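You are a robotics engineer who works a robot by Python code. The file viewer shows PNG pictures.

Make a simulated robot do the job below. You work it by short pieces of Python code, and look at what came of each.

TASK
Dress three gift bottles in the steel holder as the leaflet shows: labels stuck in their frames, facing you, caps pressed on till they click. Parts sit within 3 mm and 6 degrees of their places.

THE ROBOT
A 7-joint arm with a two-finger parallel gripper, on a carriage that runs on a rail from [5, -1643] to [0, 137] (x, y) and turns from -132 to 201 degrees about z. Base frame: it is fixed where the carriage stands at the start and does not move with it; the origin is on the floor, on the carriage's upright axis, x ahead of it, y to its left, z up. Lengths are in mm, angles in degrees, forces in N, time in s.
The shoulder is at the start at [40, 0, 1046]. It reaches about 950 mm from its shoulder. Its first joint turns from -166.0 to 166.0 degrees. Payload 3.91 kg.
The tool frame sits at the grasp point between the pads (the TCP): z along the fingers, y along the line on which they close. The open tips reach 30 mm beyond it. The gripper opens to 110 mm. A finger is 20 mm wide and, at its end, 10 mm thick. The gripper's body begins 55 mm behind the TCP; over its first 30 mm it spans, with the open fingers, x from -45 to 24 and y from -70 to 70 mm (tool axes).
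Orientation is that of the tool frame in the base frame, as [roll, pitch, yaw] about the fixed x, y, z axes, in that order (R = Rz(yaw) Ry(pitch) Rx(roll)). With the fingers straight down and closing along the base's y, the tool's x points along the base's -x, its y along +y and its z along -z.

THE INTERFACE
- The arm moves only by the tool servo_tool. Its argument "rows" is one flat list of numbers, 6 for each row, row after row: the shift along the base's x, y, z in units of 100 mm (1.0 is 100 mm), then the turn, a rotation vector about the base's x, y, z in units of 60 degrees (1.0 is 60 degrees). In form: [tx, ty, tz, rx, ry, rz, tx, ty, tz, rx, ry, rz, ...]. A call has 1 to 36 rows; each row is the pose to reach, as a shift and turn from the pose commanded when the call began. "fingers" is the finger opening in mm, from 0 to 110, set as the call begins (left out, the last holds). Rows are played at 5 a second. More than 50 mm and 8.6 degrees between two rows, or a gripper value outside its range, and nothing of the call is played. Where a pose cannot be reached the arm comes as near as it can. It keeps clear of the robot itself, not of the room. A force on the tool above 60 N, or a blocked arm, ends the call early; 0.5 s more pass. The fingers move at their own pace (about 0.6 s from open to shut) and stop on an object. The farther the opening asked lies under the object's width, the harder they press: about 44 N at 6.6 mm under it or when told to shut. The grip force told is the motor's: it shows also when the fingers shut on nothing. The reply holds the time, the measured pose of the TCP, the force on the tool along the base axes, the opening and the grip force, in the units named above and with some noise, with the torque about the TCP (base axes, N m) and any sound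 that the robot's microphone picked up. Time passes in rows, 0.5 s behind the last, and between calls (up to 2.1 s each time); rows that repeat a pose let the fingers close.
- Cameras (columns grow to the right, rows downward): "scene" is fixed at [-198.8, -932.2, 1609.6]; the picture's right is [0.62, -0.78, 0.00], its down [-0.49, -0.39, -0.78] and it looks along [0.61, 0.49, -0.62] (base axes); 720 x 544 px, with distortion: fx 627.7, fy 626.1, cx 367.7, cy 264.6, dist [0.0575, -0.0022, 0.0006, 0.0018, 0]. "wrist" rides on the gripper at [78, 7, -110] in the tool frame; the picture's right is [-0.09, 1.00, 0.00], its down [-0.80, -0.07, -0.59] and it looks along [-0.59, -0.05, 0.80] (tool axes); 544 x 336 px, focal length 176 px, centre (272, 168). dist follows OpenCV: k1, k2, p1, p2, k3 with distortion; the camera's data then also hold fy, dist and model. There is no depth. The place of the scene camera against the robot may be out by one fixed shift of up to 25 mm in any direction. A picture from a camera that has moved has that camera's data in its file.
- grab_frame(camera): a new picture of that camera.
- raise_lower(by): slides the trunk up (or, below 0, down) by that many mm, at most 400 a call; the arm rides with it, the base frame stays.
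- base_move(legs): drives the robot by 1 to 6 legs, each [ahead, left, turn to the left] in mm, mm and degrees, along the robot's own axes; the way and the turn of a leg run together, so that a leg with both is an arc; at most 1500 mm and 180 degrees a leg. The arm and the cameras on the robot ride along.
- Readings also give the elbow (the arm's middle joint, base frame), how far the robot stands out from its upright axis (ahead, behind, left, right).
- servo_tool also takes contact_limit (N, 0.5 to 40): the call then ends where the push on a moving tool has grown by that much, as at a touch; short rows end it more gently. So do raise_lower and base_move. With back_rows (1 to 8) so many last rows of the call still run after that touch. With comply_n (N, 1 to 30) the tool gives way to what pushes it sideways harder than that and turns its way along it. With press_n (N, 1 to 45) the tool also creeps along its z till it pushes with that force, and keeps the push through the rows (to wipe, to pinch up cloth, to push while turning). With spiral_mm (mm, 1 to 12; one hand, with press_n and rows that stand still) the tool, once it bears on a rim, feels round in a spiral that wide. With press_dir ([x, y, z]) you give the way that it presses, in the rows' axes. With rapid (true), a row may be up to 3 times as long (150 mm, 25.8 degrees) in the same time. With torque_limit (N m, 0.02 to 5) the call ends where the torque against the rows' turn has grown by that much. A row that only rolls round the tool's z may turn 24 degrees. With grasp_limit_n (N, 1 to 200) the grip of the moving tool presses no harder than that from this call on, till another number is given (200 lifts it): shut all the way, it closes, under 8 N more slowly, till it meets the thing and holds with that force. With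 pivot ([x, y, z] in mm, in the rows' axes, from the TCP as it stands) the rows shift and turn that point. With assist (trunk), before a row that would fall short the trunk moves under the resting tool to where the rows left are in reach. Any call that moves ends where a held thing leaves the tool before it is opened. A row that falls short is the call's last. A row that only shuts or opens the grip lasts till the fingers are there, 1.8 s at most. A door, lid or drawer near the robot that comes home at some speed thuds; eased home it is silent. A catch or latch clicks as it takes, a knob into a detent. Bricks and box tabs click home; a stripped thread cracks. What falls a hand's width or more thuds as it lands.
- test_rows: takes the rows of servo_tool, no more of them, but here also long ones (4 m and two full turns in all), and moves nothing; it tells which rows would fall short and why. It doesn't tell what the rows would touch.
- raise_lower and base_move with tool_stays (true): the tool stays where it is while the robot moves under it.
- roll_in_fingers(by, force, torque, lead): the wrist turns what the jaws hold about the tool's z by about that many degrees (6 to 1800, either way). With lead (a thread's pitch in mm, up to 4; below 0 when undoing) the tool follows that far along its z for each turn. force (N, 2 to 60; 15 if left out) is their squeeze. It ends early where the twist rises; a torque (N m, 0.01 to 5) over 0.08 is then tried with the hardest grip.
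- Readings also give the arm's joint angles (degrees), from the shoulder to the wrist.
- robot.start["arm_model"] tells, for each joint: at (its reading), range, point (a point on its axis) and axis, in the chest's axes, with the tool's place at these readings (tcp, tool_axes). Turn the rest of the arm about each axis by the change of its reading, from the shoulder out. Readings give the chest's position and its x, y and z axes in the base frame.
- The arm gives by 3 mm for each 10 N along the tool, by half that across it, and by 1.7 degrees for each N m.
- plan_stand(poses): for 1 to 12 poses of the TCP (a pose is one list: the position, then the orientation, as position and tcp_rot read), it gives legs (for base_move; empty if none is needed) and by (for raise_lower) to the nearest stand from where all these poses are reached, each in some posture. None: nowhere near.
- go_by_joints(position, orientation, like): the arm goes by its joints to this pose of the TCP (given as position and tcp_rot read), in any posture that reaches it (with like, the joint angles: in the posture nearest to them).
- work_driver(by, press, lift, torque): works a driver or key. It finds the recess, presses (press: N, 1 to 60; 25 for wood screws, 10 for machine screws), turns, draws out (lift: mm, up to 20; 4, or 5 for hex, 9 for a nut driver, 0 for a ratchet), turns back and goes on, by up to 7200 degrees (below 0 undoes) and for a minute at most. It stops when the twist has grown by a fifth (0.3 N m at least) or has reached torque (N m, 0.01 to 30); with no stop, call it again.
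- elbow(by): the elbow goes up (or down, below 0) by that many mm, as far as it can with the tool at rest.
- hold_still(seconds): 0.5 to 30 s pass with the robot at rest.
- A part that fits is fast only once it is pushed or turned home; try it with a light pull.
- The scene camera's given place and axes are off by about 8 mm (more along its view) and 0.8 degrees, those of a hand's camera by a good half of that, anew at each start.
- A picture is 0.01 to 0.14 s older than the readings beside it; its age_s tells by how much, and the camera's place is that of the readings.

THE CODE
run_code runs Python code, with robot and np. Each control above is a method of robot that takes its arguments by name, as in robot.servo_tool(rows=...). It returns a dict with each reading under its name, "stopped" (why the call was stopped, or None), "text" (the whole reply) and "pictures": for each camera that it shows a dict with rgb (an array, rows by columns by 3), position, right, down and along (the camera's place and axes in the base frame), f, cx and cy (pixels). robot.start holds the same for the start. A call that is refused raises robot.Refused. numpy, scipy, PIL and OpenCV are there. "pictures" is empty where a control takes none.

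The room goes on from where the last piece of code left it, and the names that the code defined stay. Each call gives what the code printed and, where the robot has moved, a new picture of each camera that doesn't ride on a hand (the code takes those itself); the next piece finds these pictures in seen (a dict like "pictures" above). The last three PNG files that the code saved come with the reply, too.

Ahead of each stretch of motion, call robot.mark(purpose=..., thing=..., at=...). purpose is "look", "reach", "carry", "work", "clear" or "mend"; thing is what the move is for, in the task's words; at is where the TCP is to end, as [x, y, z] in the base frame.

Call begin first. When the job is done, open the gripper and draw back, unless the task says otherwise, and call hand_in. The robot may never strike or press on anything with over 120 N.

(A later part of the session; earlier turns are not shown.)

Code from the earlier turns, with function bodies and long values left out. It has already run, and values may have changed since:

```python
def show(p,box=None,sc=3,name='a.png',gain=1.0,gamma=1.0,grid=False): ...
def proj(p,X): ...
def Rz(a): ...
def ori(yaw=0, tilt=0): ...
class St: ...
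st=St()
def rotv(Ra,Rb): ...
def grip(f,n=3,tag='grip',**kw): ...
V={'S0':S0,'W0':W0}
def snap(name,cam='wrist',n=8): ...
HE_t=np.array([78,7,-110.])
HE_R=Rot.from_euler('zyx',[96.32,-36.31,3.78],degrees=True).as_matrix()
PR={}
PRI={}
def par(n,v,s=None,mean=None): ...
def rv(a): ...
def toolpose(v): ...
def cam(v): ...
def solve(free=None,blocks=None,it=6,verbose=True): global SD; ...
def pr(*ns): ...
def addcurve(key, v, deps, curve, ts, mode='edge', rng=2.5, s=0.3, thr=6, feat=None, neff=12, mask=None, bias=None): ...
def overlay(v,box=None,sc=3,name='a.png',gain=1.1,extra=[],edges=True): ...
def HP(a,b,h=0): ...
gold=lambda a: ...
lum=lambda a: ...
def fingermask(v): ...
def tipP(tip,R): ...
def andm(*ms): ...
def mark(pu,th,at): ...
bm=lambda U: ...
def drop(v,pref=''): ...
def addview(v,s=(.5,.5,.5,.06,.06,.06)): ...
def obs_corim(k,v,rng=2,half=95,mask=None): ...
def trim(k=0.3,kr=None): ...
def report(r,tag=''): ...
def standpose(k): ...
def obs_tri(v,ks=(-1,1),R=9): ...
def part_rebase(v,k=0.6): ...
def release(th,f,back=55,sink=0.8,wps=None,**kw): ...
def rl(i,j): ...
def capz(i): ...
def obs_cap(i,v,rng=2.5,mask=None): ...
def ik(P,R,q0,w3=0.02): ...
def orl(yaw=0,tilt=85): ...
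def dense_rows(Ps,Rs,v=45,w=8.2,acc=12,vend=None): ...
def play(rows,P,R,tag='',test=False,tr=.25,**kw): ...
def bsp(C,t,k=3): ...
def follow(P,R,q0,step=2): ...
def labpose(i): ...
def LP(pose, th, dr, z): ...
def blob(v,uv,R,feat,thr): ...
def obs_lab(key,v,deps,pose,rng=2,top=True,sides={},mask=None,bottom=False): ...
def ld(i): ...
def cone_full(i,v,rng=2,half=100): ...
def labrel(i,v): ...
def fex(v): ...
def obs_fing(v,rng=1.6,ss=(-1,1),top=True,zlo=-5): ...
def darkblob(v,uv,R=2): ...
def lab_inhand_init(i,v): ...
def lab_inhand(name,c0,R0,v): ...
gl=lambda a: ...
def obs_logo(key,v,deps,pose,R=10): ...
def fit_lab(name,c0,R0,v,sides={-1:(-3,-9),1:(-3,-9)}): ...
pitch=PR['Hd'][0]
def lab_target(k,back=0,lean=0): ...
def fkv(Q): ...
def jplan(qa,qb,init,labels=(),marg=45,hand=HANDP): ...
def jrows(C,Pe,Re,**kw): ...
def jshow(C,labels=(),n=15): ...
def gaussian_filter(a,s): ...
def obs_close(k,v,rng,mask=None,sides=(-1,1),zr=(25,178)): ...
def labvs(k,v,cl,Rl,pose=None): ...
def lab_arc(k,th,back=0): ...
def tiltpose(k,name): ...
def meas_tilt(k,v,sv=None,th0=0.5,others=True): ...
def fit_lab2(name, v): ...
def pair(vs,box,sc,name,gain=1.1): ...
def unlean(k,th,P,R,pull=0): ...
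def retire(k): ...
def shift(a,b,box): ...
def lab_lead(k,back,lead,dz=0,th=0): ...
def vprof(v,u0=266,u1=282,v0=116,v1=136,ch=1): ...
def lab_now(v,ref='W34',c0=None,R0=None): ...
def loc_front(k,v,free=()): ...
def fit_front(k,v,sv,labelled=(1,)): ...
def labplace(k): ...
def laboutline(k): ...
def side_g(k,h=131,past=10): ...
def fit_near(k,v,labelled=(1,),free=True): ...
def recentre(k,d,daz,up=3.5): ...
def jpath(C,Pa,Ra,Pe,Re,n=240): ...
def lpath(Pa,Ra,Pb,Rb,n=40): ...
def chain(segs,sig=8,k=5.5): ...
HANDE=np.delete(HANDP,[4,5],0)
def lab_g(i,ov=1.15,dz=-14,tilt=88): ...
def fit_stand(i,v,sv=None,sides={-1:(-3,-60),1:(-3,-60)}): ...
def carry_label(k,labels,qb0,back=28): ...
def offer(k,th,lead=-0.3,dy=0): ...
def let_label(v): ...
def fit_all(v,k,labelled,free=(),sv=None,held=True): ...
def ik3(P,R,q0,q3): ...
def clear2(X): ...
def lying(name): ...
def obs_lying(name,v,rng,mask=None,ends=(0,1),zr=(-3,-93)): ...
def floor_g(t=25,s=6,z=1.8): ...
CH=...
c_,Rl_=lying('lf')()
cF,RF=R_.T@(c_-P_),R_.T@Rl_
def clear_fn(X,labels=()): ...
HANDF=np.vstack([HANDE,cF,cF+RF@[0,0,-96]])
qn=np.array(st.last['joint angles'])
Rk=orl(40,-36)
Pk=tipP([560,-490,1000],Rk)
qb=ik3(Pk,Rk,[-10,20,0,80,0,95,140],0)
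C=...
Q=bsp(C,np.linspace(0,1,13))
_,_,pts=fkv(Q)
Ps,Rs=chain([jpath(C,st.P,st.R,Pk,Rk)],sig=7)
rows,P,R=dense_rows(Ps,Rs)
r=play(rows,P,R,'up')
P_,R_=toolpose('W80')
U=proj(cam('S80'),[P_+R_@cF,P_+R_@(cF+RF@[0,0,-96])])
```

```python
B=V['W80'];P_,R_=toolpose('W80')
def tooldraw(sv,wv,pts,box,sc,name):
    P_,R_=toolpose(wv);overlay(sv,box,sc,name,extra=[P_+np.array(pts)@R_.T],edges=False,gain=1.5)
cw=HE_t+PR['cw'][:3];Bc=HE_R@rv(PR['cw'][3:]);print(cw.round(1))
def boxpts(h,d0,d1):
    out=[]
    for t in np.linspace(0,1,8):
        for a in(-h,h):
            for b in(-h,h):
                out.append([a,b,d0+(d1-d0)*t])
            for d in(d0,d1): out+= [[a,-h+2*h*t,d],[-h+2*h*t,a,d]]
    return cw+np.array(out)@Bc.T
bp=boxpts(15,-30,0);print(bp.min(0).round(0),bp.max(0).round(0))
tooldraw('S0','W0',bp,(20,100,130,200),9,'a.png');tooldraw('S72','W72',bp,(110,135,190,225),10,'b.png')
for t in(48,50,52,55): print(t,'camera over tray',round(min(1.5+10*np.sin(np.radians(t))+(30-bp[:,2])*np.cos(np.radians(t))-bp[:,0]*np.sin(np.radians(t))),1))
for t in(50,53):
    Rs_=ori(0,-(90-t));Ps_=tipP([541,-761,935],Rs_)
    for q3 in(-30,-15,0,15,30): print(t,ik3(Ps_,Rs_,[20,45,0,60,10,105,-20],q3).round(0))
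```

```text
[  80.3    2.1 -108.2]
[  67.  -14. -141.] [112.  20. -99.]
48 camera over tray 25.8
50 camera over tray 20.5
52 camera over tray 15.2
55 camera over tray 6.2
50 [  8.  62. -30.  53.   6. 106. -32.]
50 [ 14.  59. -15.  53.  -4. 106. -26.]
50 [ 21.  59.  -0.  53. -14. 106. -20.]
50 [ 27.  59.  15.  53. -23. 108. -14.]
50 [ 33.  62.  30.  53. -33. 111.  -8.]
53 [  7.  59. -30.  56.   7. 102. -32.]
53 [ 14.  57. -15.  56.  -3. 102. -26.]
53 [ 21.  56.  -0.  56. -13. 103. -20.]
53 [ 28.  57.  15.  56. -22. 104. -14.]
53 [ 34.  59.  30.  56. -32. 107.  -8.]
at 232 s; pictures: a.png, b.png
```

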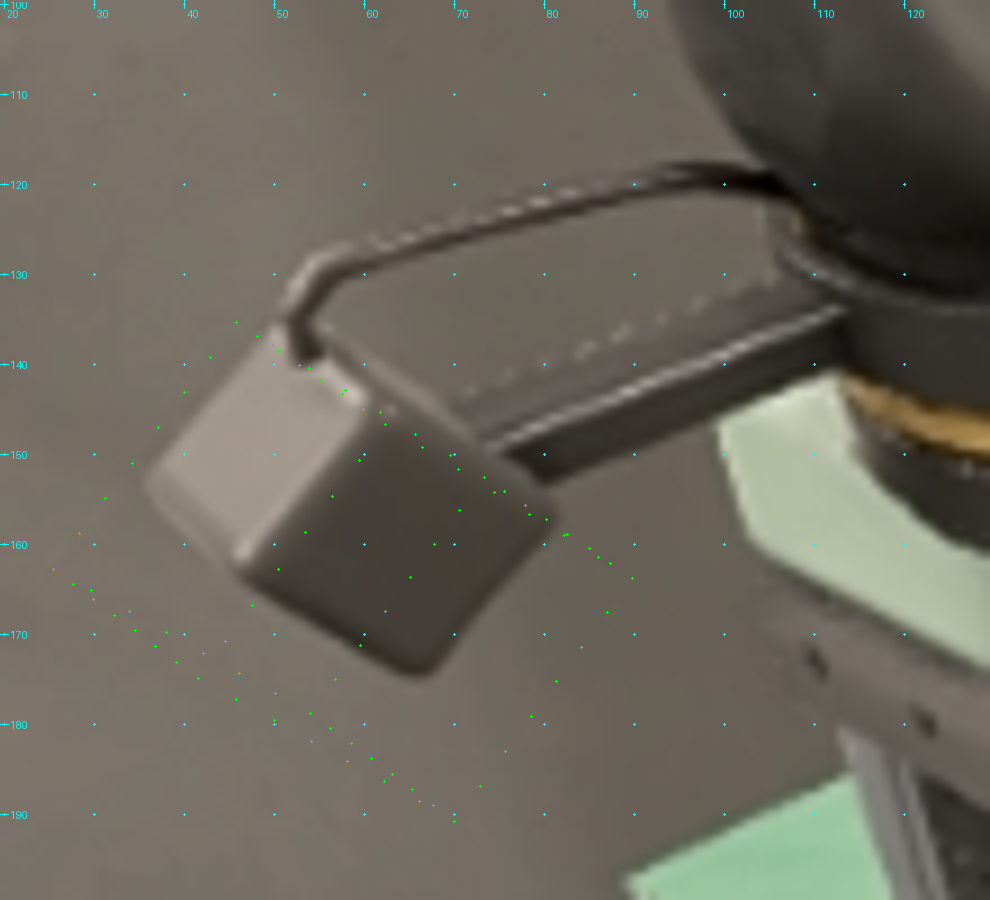

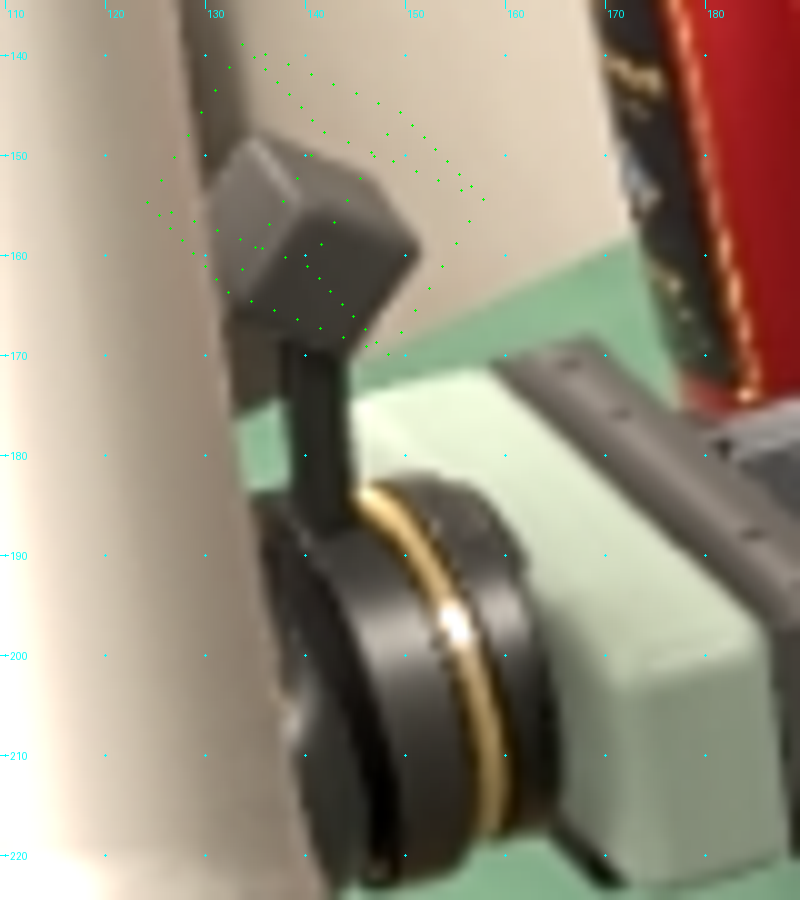

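```python
def tpath(wps,sig=6,**kw):
    # waypoints are (tip, R); the path runs through the fingertips
    W=[(st.P+30*st.R[:,2],st.R)]+[(np.array(a,float),b) for a,b in wps]
    T,Rs=chain([lpath(a[0],a[1],b[0],b[1]) for a,b in zip(W[:-1],W[1:])],sig=sig)
    return dense_rows([t-30*r[:,2] for t,r in zip(T,Rs)],Rs,**kw)
def tipof(P,R): return P+30*R[:,2]
par('lt',[670,-560,PR['ztray'][0]+.5,130,0],[2,2,.5,1,1])
c_,Rl_=lying('lt')();Rt=Rl_@RF.T;Pt=c_-Rt@cF;print(tipof(Pt,Rt).round(1),(Pt+Rt@[-10,0,30])[2].round(1),rotv(orl(130,25),Rt).round(2))
trim(.5)
rows,P,R=tpath([(tipof(Pt,Rt)+[0,0,40],Rt),(tipof(Pt,Rt),Rt)],sig=14,vend=(8,4))
print([min((p+r@(cF+RF@[6.5,0,z]))[2] for z in(0,-96)).round(0) for p,r in zip(P,R)])
t=play(rows,P,R,'test',test=True)
if 'every row' in t['text']:
    mark('mend','label',Pt)
    r=play(rows,P,R,'lay')
    snap('W81');addview('W81');snap('S81','scene');overlay('W81',(200,70,360,210),7,'a.png',extra=[LP(lying('lt'),np.linspace(-1,1,15),1,-96.2),LP(lying('lt'),1,0,np.linspace(0,-96,15)),LP(lying('lt'),-1,0,np.linspace(0,-96,15))])
```

```text
[ 665.2 -554.5  859.7] 855.4 [0.07 0.09 0.19]
[np.float64(961.0), np.float64(958.0), np.float64(954.0), np.float64(949.0), np.float64(943.0), np.float64(938.0), np.float64(933.0), np.float64(929.0), np.float64(924.0), np.float64(919.0), np.float64(915.0), np.float64(911.0), np.float64(906.0), np.float64(902.0), np.float64(898.0), np.float64(891.0), np.float64(873.0), np.float64(863.0), np.float64(858.0), np.float64(856.0)]
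test 20 rows every row is in reach
lay t 235.9 [ 674.1 -563.8  886.5] d [ 0.7  0.4 -0.4] dr [-0.2 -0.2 -0.3] F [-0.3, 0.2, 1.0] M [-0.04, -0.03, 0.03] gap 45.4 gf 11.2 q [5, 62, -10, 53, 24, 86, 33]
at 236 s; pictures: scene, a.png
```

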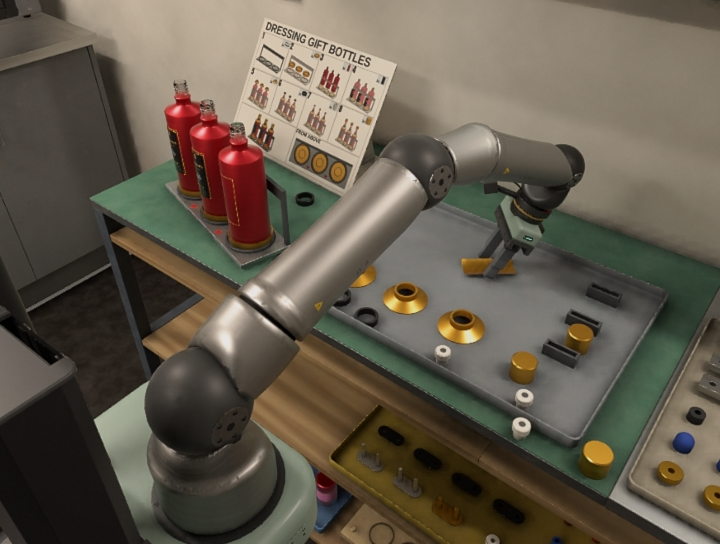

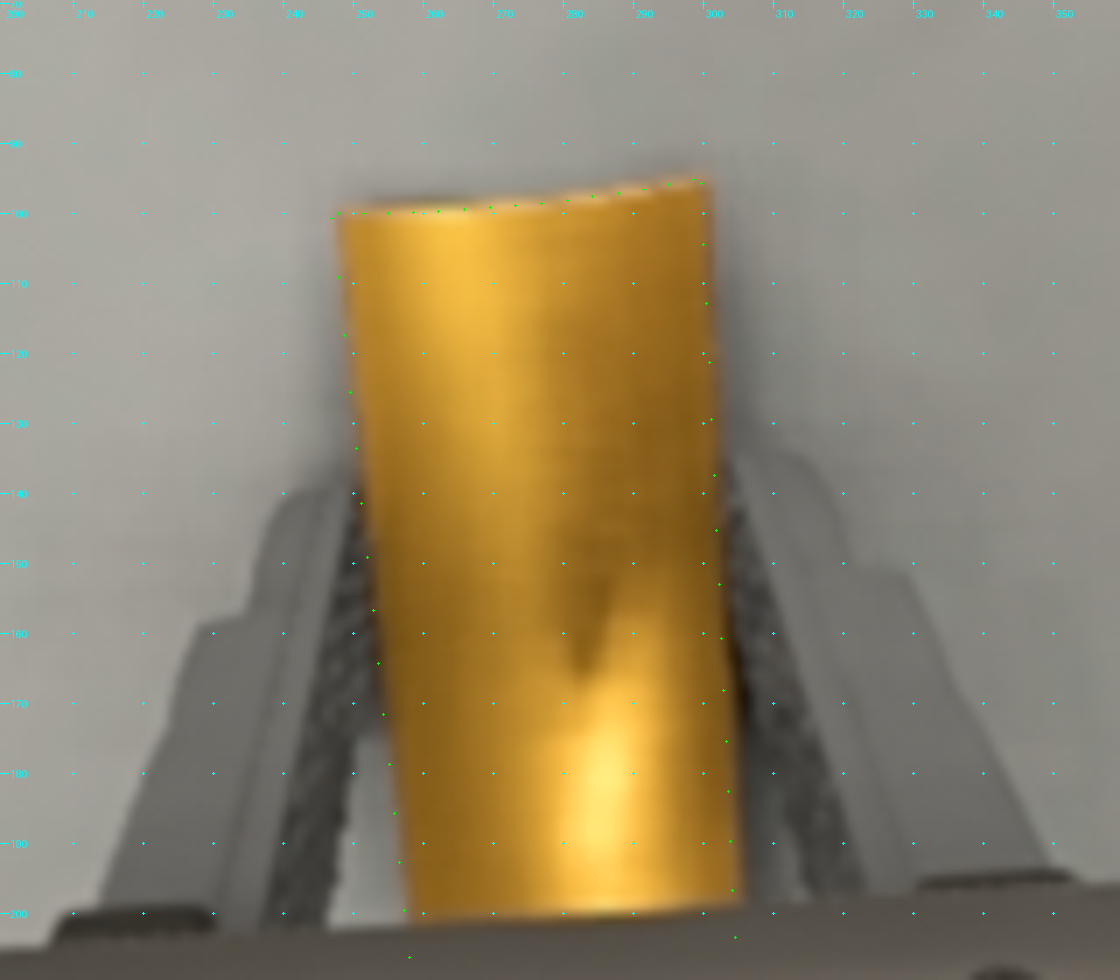

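```python
PRI['lt']=(np.array([670,-560,PR['ztray'][0]+.2,130,0.]),np.array([2,2,.4,1,1]))
for rng in(3,1.5):
    obs_lying('lt','W81',rng,ends=(1,),zr=(-70,-93));solve(free=['lt','v_W81'],verbose=False)
pr('lt');print((PR['v_W81']-PRI['v_W81'][0]).round(2));drop('W81','lt')
part_rebase('W81',.5)
x,y,z0,a,_=PR['lt'];u=np.array([np.cos(np.radians(a)),np.sin(np.radians(a)),0]);zt=PR['ztray'][0]
Rg=ori(a-180,50);tipG=np.array([x,y,zt+1.2+7.7])+28*u
t0=tipof(st.P,st.R)
rows,P,R=tpath([(t0+[0,0,7]+4*u,rv(.15*rotv(st.R,Rg))@st.R),(tipG+[0,0,7]-2*u,rv(.9*rotv(st.R,Rg))@st.R),(tipG,Rg)],sig=10,acc=10)
print([min((p+r@[xx,0,30])[2] for xx in(-10,10)).round(1) for p,r in zip(P,R)])
print([(p+bp@r.T)[:,2].min().round(0) for p,r in zip(P,R)],(P[-1]+bp@R[-1].T).mean(0).round(0))
rows=np.vstack([np.zeros((2,6)),rows])
t=play(rows,P,R,'test',test=True)
if 'every row' in t['text']:
    mark('mend','label',P[-1])
    r=play(rows,P,R,'regrip',fingers=58)
    snap('W82');addview('W82');snap('S82','scene');p=lying('lt');overlay('W82',(200,90,360,210),7,'a.png',extra=[LP(p,np.linspace(-1,1,15),1,-96.2),LP(p,np.linspace(-1,1,15),0,-96.2),LP(p,np.linspace(-1,1,15),1,0),LP(p,1,0,np.linspace(0,-96,15)),LP(p,-1,0,np.linspace(0,-96,15))])
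```

```text
lt [ 6.7018e+02 -5.5955e+02  8.5455e+02  1.3003e+02 -3.9000e-01] +- [0.69 0.64 0.35 0.36 0.93]
[-0.01 -0.03  1.53  0.01  0.01 -0.  ]
[np.float64(856.9), np.float64(859.1), np.float64(862.6), np.float64(865.6), np.float64(867.5), np.float64(867.7), np.float64(866.9), np.float64(866.1), np.float64(865.5), np.float64(864.9), np.float64(864.0), np.float64(860.4), np.float64(857.6), np.float64(856.6)]
[np.float64(1016.0), np.float64(1016.0), np.float64(1015.0), np.float64(1011.0), np.float64(1001.0), np.float64(989.0), np.float64(974.0), np.float64(957.0), np.float64(939.0), np.float64(920.0), np.float64(904.0), np.float64(889.0), np.float64(879.0), np.float64(876.0)] [ 544. -404.  892.]
test 16 rows every row is in reach
regrip t 239.8 [ 637.7 -518.5  882.8] d [ 0.3  2.  -0.7] dr [-0.2  0.1  0.1] F [-0.2, -0.4, 0.2] M [0.0, -0.03, -0.04] gap 58.2 gf 0.1 q [-55, 61, -58, 105, -1, 13, 75]
at 240 s; pictures: scene, a.png
```

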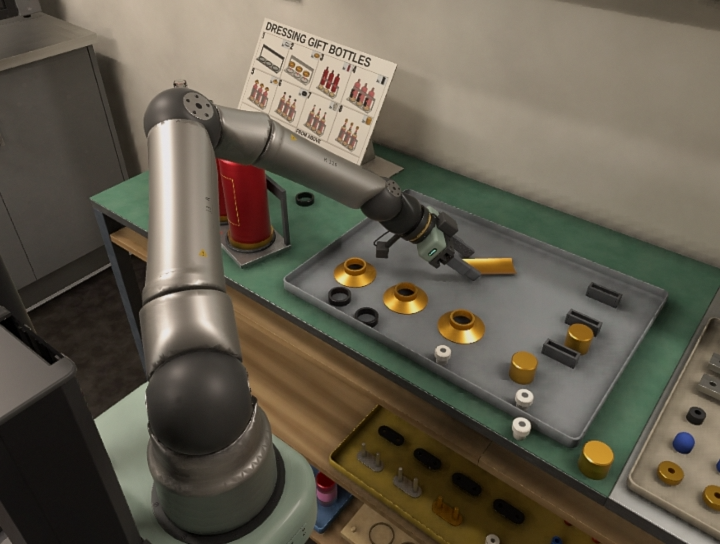

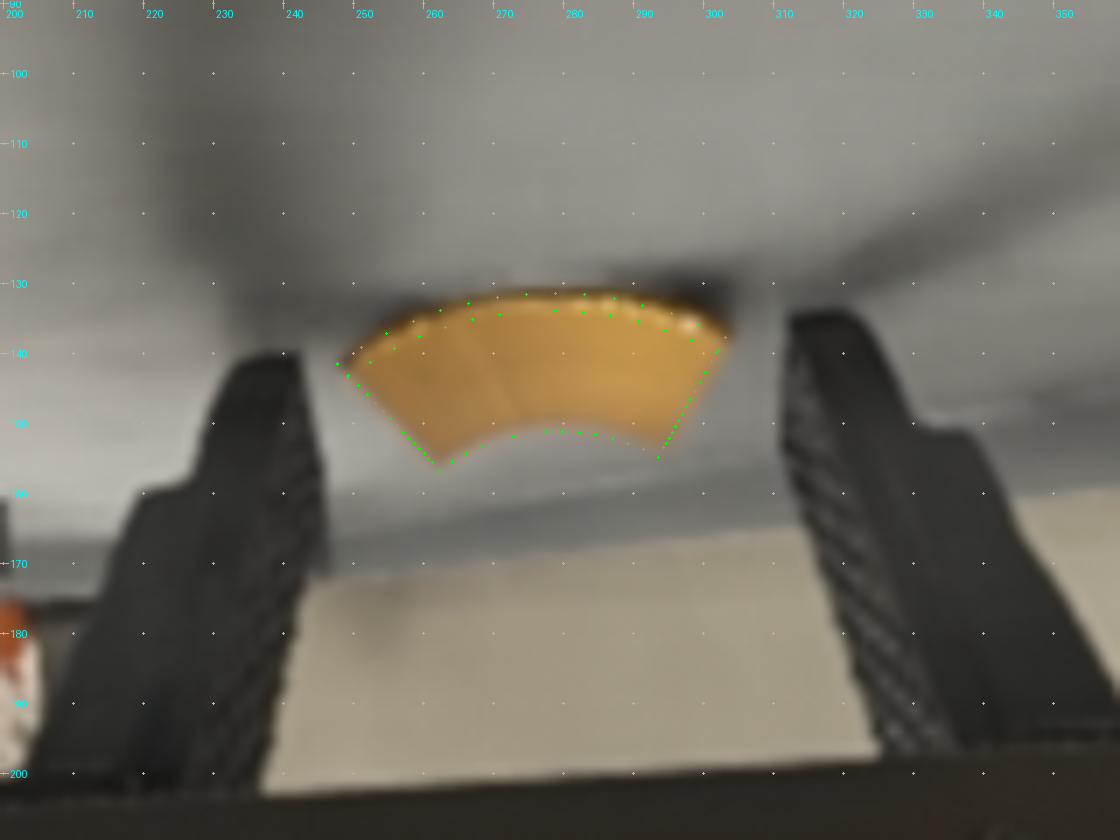

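```python
print(st.last['elbow'])
r=grip(30,2,grasp_limit_n=14)
snap('W83',n=12);addview('W83');snap('S83','scene')
par('lt2',PR['lt'],[2,2,.3,1,2]);PR['lt2'][2]=zt;PRI['lt2'][0][2]=zt
for rng in(3,1.5):
    obs_lying('lt2','W83',rng);solve(free=['lt2','v_W83'],verbose=False)
pr('lt2');print((PR['v_W83']-PRI['v_W83'][0]).round(2))
p=lying('lt2');overlay('W83',(230,115,330,175),12,'a.png',extra=[LP(p,np.linspace(-1,1,15),1,-96.2)])
P_,R_=toolpose('W83');c_,Rl_=p();print('tip in label',(Rl_.T@(P_+30*R_[:,2]-c_)).round(2))
show(V['S83'],(530,270,640,380),10,'b.png',gain=1.8,gamma=.8,grid=10)
show(V['W61'],(250,170,310,205),16,'c.png',gain=1.8,gamma=.8,grid=10)
```

```text
[266.0, -258.7, 1212.7]
grip t 241.2 [ 637.2 -519.5  883.1] d [-0.3  0.5 -0.2] dr [-0.2  0.1  0.1] F [0.9, 0.5, 0.4] M [0.01, -0.03, 0.02] gap 45.4 gf 12.1 q [-55, 61, -58, 105, -1, 13, 75]  ['mean force: [-0.15, -0.03, 0.11]']
lt2 [ 6.7433e+02 -5.6361e+02  8.5495e+02  1.3046e+02 -6.0000e-01] +- [0.74 0.73 0.26 0.34 0.54]
[-0.26  0.25  1.06 -0.07 -0.06 -0.  ]
tip in label [ -3.5   -0.14 -83.09]
at 241 s; pictures: scene, a.png, b.png, c.png
```

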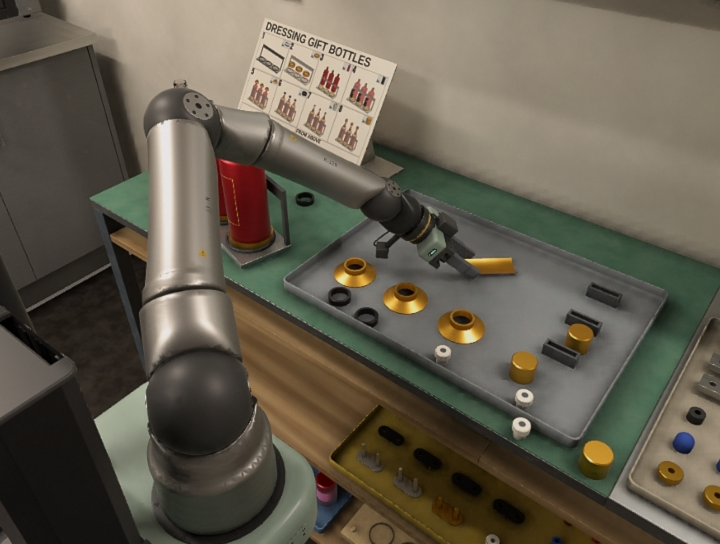

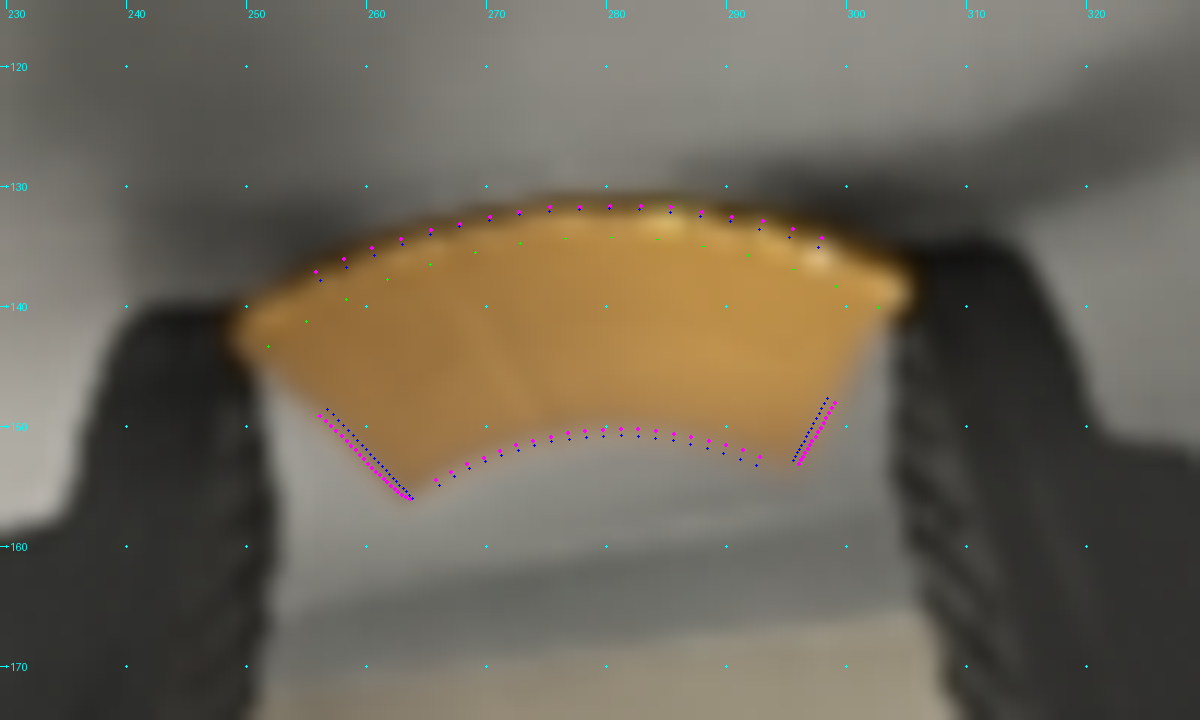

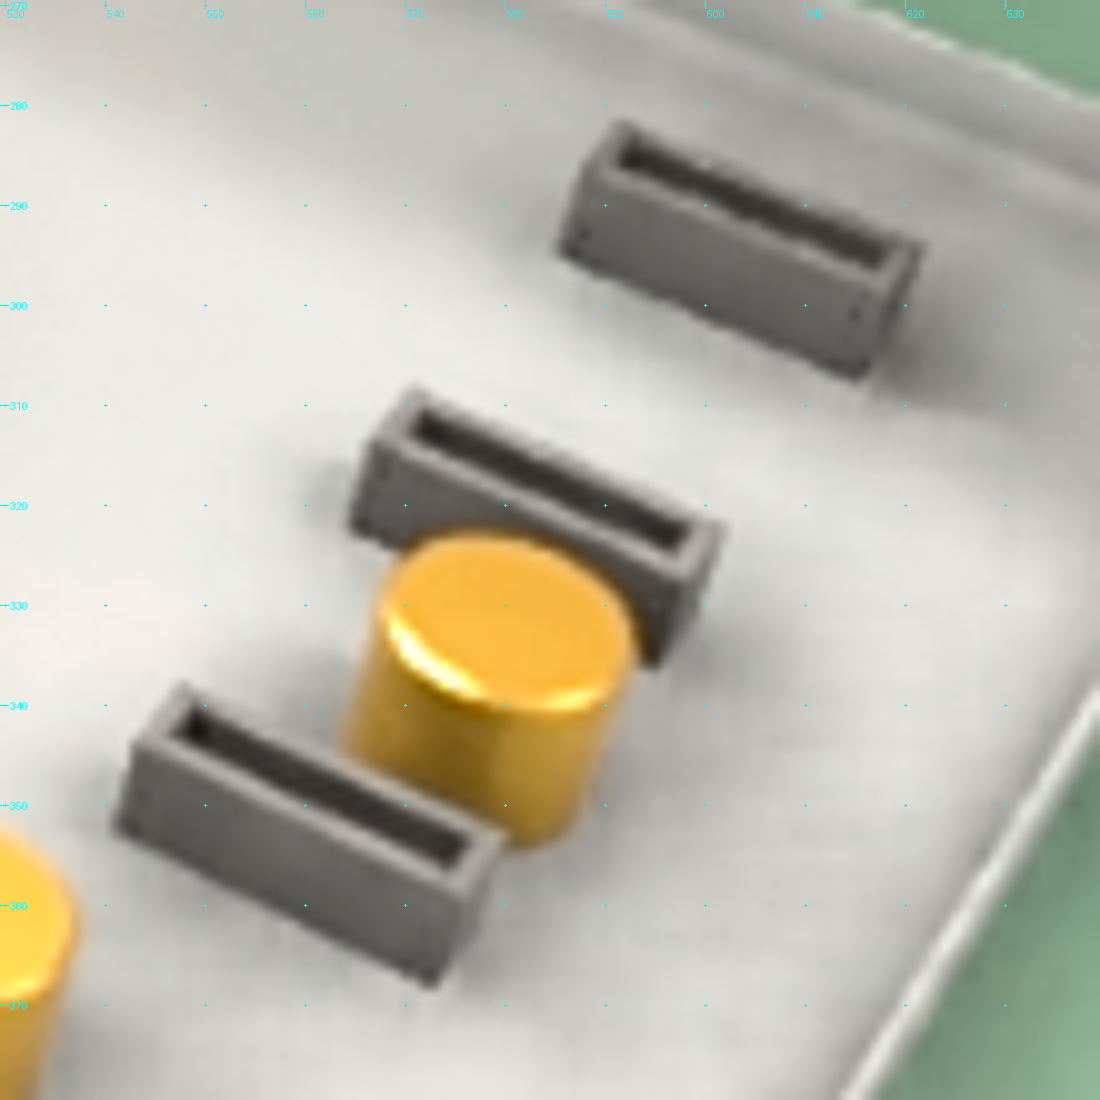

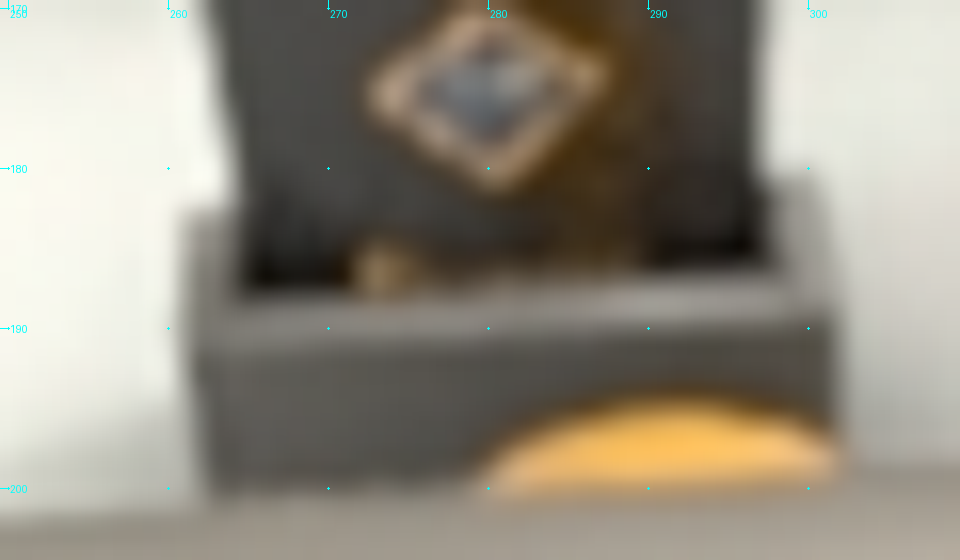

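```python
drop('W83','lt2')
def obs_ly2(name,v,rng,p=None,ends=(0,1),zr=(-3,-93),sides=(-1,1),bias=None,mask=None):
    p=p or lying(name);m=andm(fingermask(v),mask,lambda U:U[:,0]>-1);c_,R_=p();d=R_.T@(cam(v)['position']-c_);ctr=proj(cam(v),LP(p,0,1,-48))[0]
    def add(key,cv):
        U=proj(cam(v),cv(np.array([.5,.51])));T=U[1]-U[0];Nn=np.array([-T[1],T[0]]);f=cv if Nn@(U[0]-ctr)>0 else (lambda t:cv(1-t))
        addcurve(key,v,[name],f,np.linspace(0,1,24),'dn',rng,feat=gold,mask=m,thr=3,neff=8,bias=bias)
    for s in sides:
        dr=1 if (-s*d[1]+22)/abs(d[0])>0.65 else 0
        add(name+'s%d'%s,lambda t,s=s,dr=dr:LP(p,s,dr,zr[0]+(zr[1]-zr[0])*t))
    for e in ends:
        z=-96.2*e;dr=0 if (d[2]>0 and e==0) or (d[2]<-96 and e==1) else 1
        add(name+'e%d'%e,lambda t,z=z,dr=dr:LP(p,.85*(2*t-1),dr,z))
par('lt2',[670.2,-559.5,zt,130,0],[1,1,.2,1,2]);par('b_l2',.3,.4);par('b_l2s',.3,.3)
for rng in(2.5,1.5):
    obs_ly2('lt2','W83',rng,bias='b_l2');obs_ly2('lt2','S83',rng,ends=(0,),zr=(-3,-60),bias='b_l2s');solve(free=['lt2','v_W83','b_l2','b_l2s'],verbose=False)
pr('lt2');pr('b_l2');pr('b_l2s');print((PR['v_W83']-PRI['v_W83'][0]).round(2))
p=lying('lt2');overlay('W83',(230,115,330,175),12,'a.png')
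P_,R_=toolpose('W83');c_,Rl_=p();print('tip in label',(Rl_.T@(P_+30*R_[:,2]-c_)).round(2))
# stand: centre x,y, yaw ; shared: outer half depth, outer half width, inner half depth, inner half width, height
par('std',[9.5,28,5.3,23.8,21],[2,2,2,2,2])
for i in range(3): par('st%d'%i,[PR['la%d'%i][0]-2.4,PR['la%d'%i][1],0.5],[2,2,1.5])
def STP(i,a,b,h):
    x,y,t=PR['st%d'%i];a,b,h=np.broadcast_arrays(np.atleast_1d(a),b,h);return np.array([x,y,PR['ztray'][0]])+np.c_[a,b,h]@Rz(t).T
def obs_stand(i,v,rng,which,mask=None):
    D=['st%d'%i,'std'];S=lambda:PR['std'];T=np.linspace(-.75,.75,14)
    cv={'of':lambda t:STP(i,-S()[0],S()[1]*t,S()[4]),'ob':lambda t:STP(i,S()[0],S()[1]*t,S()[4]),'if':lambda t:STP(i,-S()[2],S()[3]*t,S()[4]),'ib':lambda t:STP(i,S()[2],S()[3]*t,S()[4]),
        'ol':lambda t:STP(i,S()[0]*t,S()[1],S()[4]),'or':lambda t:STP(i,S()[0]*t,-S()[1],S()[4]),'il':lambda t:STP(i,S()[2]*t*.6,S()[3],S()[4]),'ir':lambda t:STP(i,S()[2]*t*.6,-S()[3],S()[4]),
        'bf':lambda t:STP(i,-S()[0],S()[1]*t,0),'vl':lambda t:STP(i,-S()[0],S()[1],S()[4]*(.5+.5*t)),'vr':lambda t:STP(i,S()[0],-S()[1],S()[4]*(.5+.5*t))}
    for k in which: addcurve('st%d'%i+k,v,D,cv[k],T,'edge',rng,feat=lum,mask=mask,thr=3,neff=4)
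for rng in(1.3,1.,.8):
    obs_stand(0,'S83',rng,['if','ib','ol','or','il','ir','bf','vl','of']);obs_stand(2,'S83',rng,['if','ib','ob','ol','or','il','ir','bf','vl','of']);obs_stand(1,'S83',rng,['if','ib','ob','ol','or','il','ir','vl'])
    solve(free=['st0','st1','st2','std'],verbose=False)
for k in('st0','st1','st2','std'): pr(k)
overlay('S83',(530,270,640,380),10,'b.png',gain=1.6)
```

```text
lt2 [ 6.6966e+02 -5.5899e+02  8.5516e+02  1.3067e+02 -1.4000e-01] +- [0.3  0.32 0.17 0.25 0.37]
b_l2 [-0.26] +- [0.08]
b_l2s [0.24] +- [0.09]
[-0.46 -0.92  0.   -0.05 -0.03 -0.02]
tip in label [ -2.22  -0.16 -75.79]
st0 [ 5.3893e+02 -7.6082e+02  2.4000e-01] +- [0.34 0.13 0.69]
st1 [ 6.2883e+02 -7.6061e+02  4.4000e-01] +- [0.39 0.14 0.88]
st2 [ 7.1836e+02 -7.6020e+02 -3.4000e-01] +- [0.39 0.14 0.78]
std [ 8.54 27.2   4.42 23.4  21.12] +- [0.23 0.09 0.16 0.1  0.3 ]
at 241 s; pictures: a.png, b.png
```

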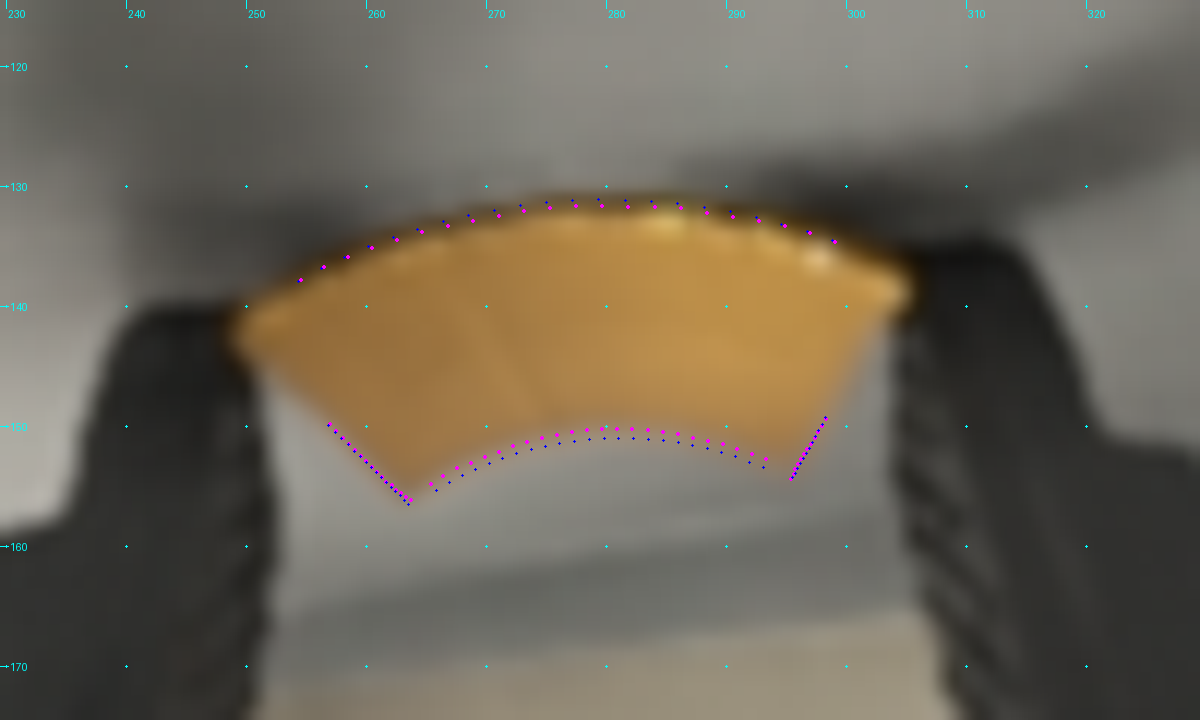

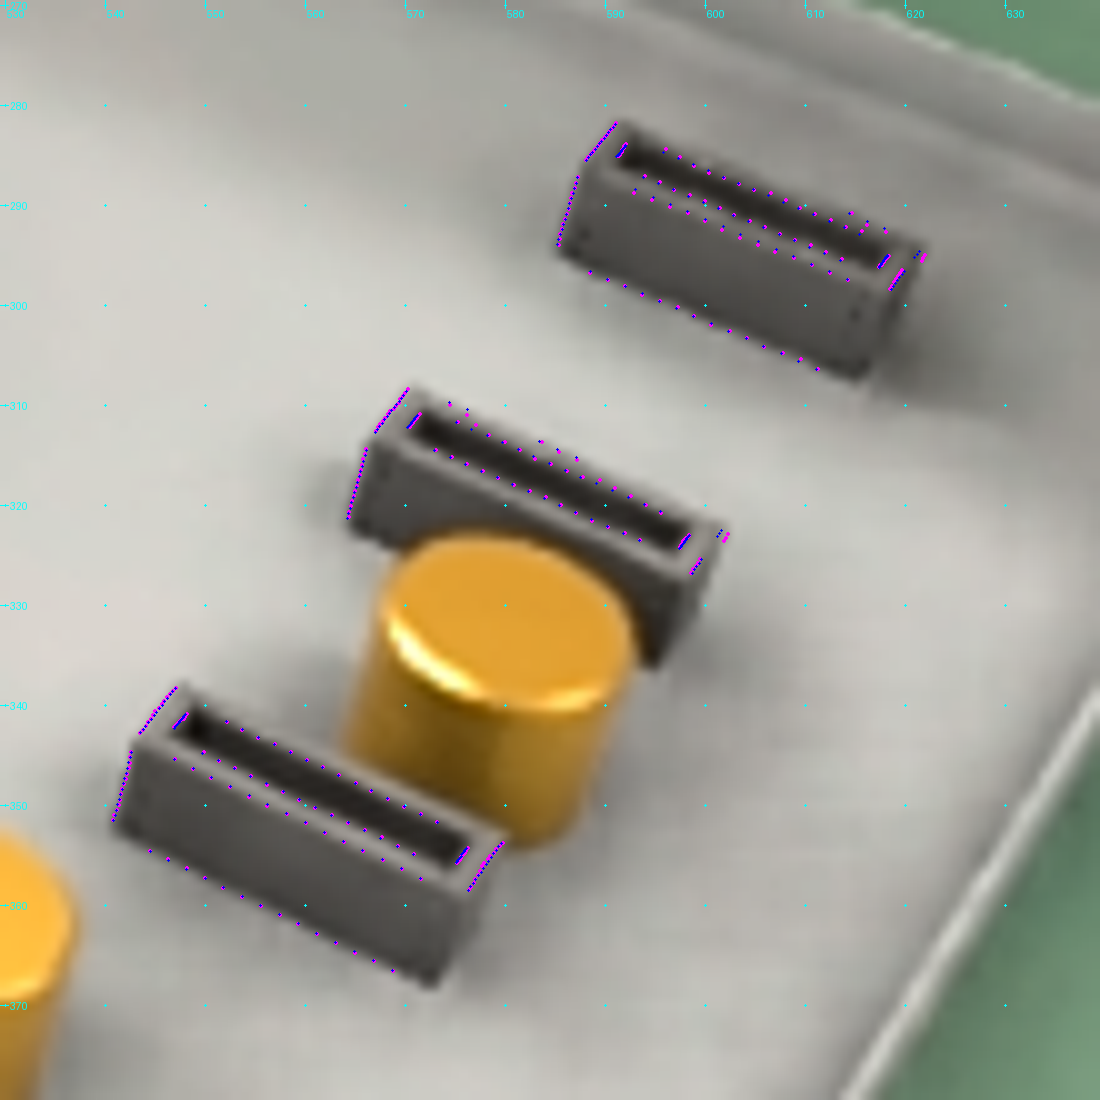

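```python
P_,R_=toolpose('W83');c_,Rl_=lying('lt2')();Fl=np.diag([1.,-1,-1])
cS=R_.T@(c_+Rl_@[0,0,-96.2]-P_);RS=R_.T@Rl_@Fl;print(cS.round(2),RS.round(3))
def slot_pose(h,dx=0,dy=0,roll=0,yaw=0,pitch=0):
    # h: height of the label's -y bottom corner over the rim
    x,y,t=PR['st0'];Q=Rz(t+yaw)@rv([roll,pitch,0]);Rl_=Q@Rz(180)
    corner=STP(0,2.4+dx,-22.16+dy,PR['std'][4]+h)[0];top=corner-Rl_@[0,22.16,-96.2]
    R=Rl_@RS.T;return top-R@cS,R
Pe,Re=slot_pose(5,-1.5,1.5,6,.5);print(tipof(Pe,Re).round(1),[(Pe+Re@(cS+RS@[0,s*22,-96.2])).round(1) for s in(-1,1)])
part_rebase('W83',.4)
t0=tipof(st.P,st.R);w_=rotv(st.R,Re)
rows,P,R=tpath([(t0+[-4,-4,45],rv(.08*w_)@st.R),([570,-660,995],rv(.75*w_)@st.R),(tipof(Pe,Re)+[0,4,22],Re),(tipof(Pe,Re),Re)],sig=16,vend=(10,6))
for p,r in zip(P,R): print(tipof(p,r).round(0),(p+r@(cS+RS@[0,0,-96.2])).round(0),(p+bp@r.T)[:,2].min().round(0))
t=play(rows,P,R,'test',test=True)
```

```text
[14.78 -0.02 15.75] [[ 0.768 -0.001  0.641]
 [ 0.006 -1.    -0.009]
 [ 0.641  0.011 -0.768]]
[ 542.  -767.5  959.1] [array([ 539.3, -737.6,  886.1]), array([ 539.9, -781.3,  881.5])]
[ 651. -538.  871.] [ 701. -595.  867.] 886.0
[ 650. -540.  889.] [ 701. -596.  882.] 912.0
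[ 646. -546.  909.] [ 698. -599.  896.] 945.0
[ 638. -557.  920.] [ 691. -606.  899.] 971.0
[ 629. -571.  930.] [ 682. -615.  900.] 998.0
[ 620. -585.  940.] [ 672. -624.  902.] 1025.0
[ 611. -598.  950.] [ 660. -632.  904.] 1051.0
[ 601. -612.  960.] [ 647. -640.  907.] 1075.0
[ 592. -626.  970.] [ 633. -648.  910.] 1098.0
[ 583. -640.  981.] [ 618. -656.  915.] 1119.0
[ 574. -654.  990.] [ 602. -665.  921.] 1137.0
[ 566. -675.  993.] [ 587. -680.  920.] 1145.0
[ 557. -707.  989.] [ 570. -707.  914.] 1146.0
[ 550. -734.  985.] [ 555. -730.  909.] 1144.0
[ 545. -754.  980.] [ 545. -747.  905.] 1138.0
[ 542. -764.  969.] [ 541. -756.  894.] 1125.0
[ 542. -766.  963.] [ 540. -758.  888.] 1119.0
[ 542. -767.  959.] [ 540. -759.  884.] 1115.0
test 18 rows every row is in reach
at 241 s; pictures: scene
```

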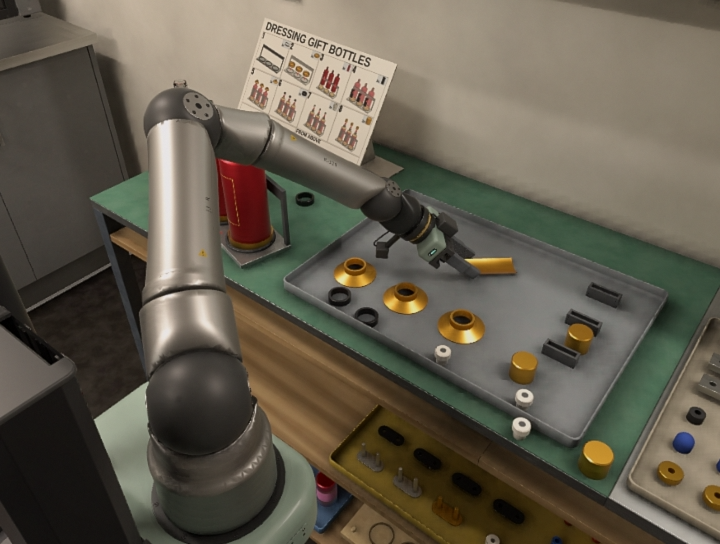

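```python
mark('mend','label',Pe)
r=play(rows,P,R,'over stand')
snap('W84',n=16);addview('W84');snap('S84','scene',n=16)
def held(v,c=None,R=None):
    def f():
        P_,R_=toolpose(v);return P_+R_@(cS if c is None else c),R_@(RS if R is None else R)
    return f
def standlines(i):
    S=PR['std'];t=np.linspace(-1,1,15)
    return [STP(i,s*S[j],S[j+1]*t,S[4]) for s in(-1,1) for j in(0,2)]+[STP(i,S[j]*t[::3],s*S[j+1],S[4]) for s in(-1,1) for j in(0,2)]
def lablines(p):
    t=np.linspace(-1,1,15);z=np.linspace(0,-96.2,15);return [LP(p,t,1,-96.2),LP(p,t,0,-96.2),LP(p,t,0,0),LP(p,1,0,z),LP(p,-1,0,z)]
overlay('W84',(240,120,320,180),15,'a.png',gain=1.4,extra=standlines(0)+lablines(held('W84'))[:1]);overlay('S84',(520,280,620,380),10,'b.png',gain=1.6,extra=standlines(0)+lablines(held('W84'))[1:]);show(V['W84'],None,2.5,'c.png')
```

```text
over stand t 245.3 [ 562.4 -769.4  981. ] d [ 1.2 -0.1 -1.1] dr [-0.1  0.4 -0.1] F [-0.6, -0.2, -0.6] M [0.0, 0.02, 0.03] gap 45.4 gf 12.2 q [16, 60, -14, 47, -2, 112, -31]
at 245 s; pictures: scene, a.png, b.png, c.png
```

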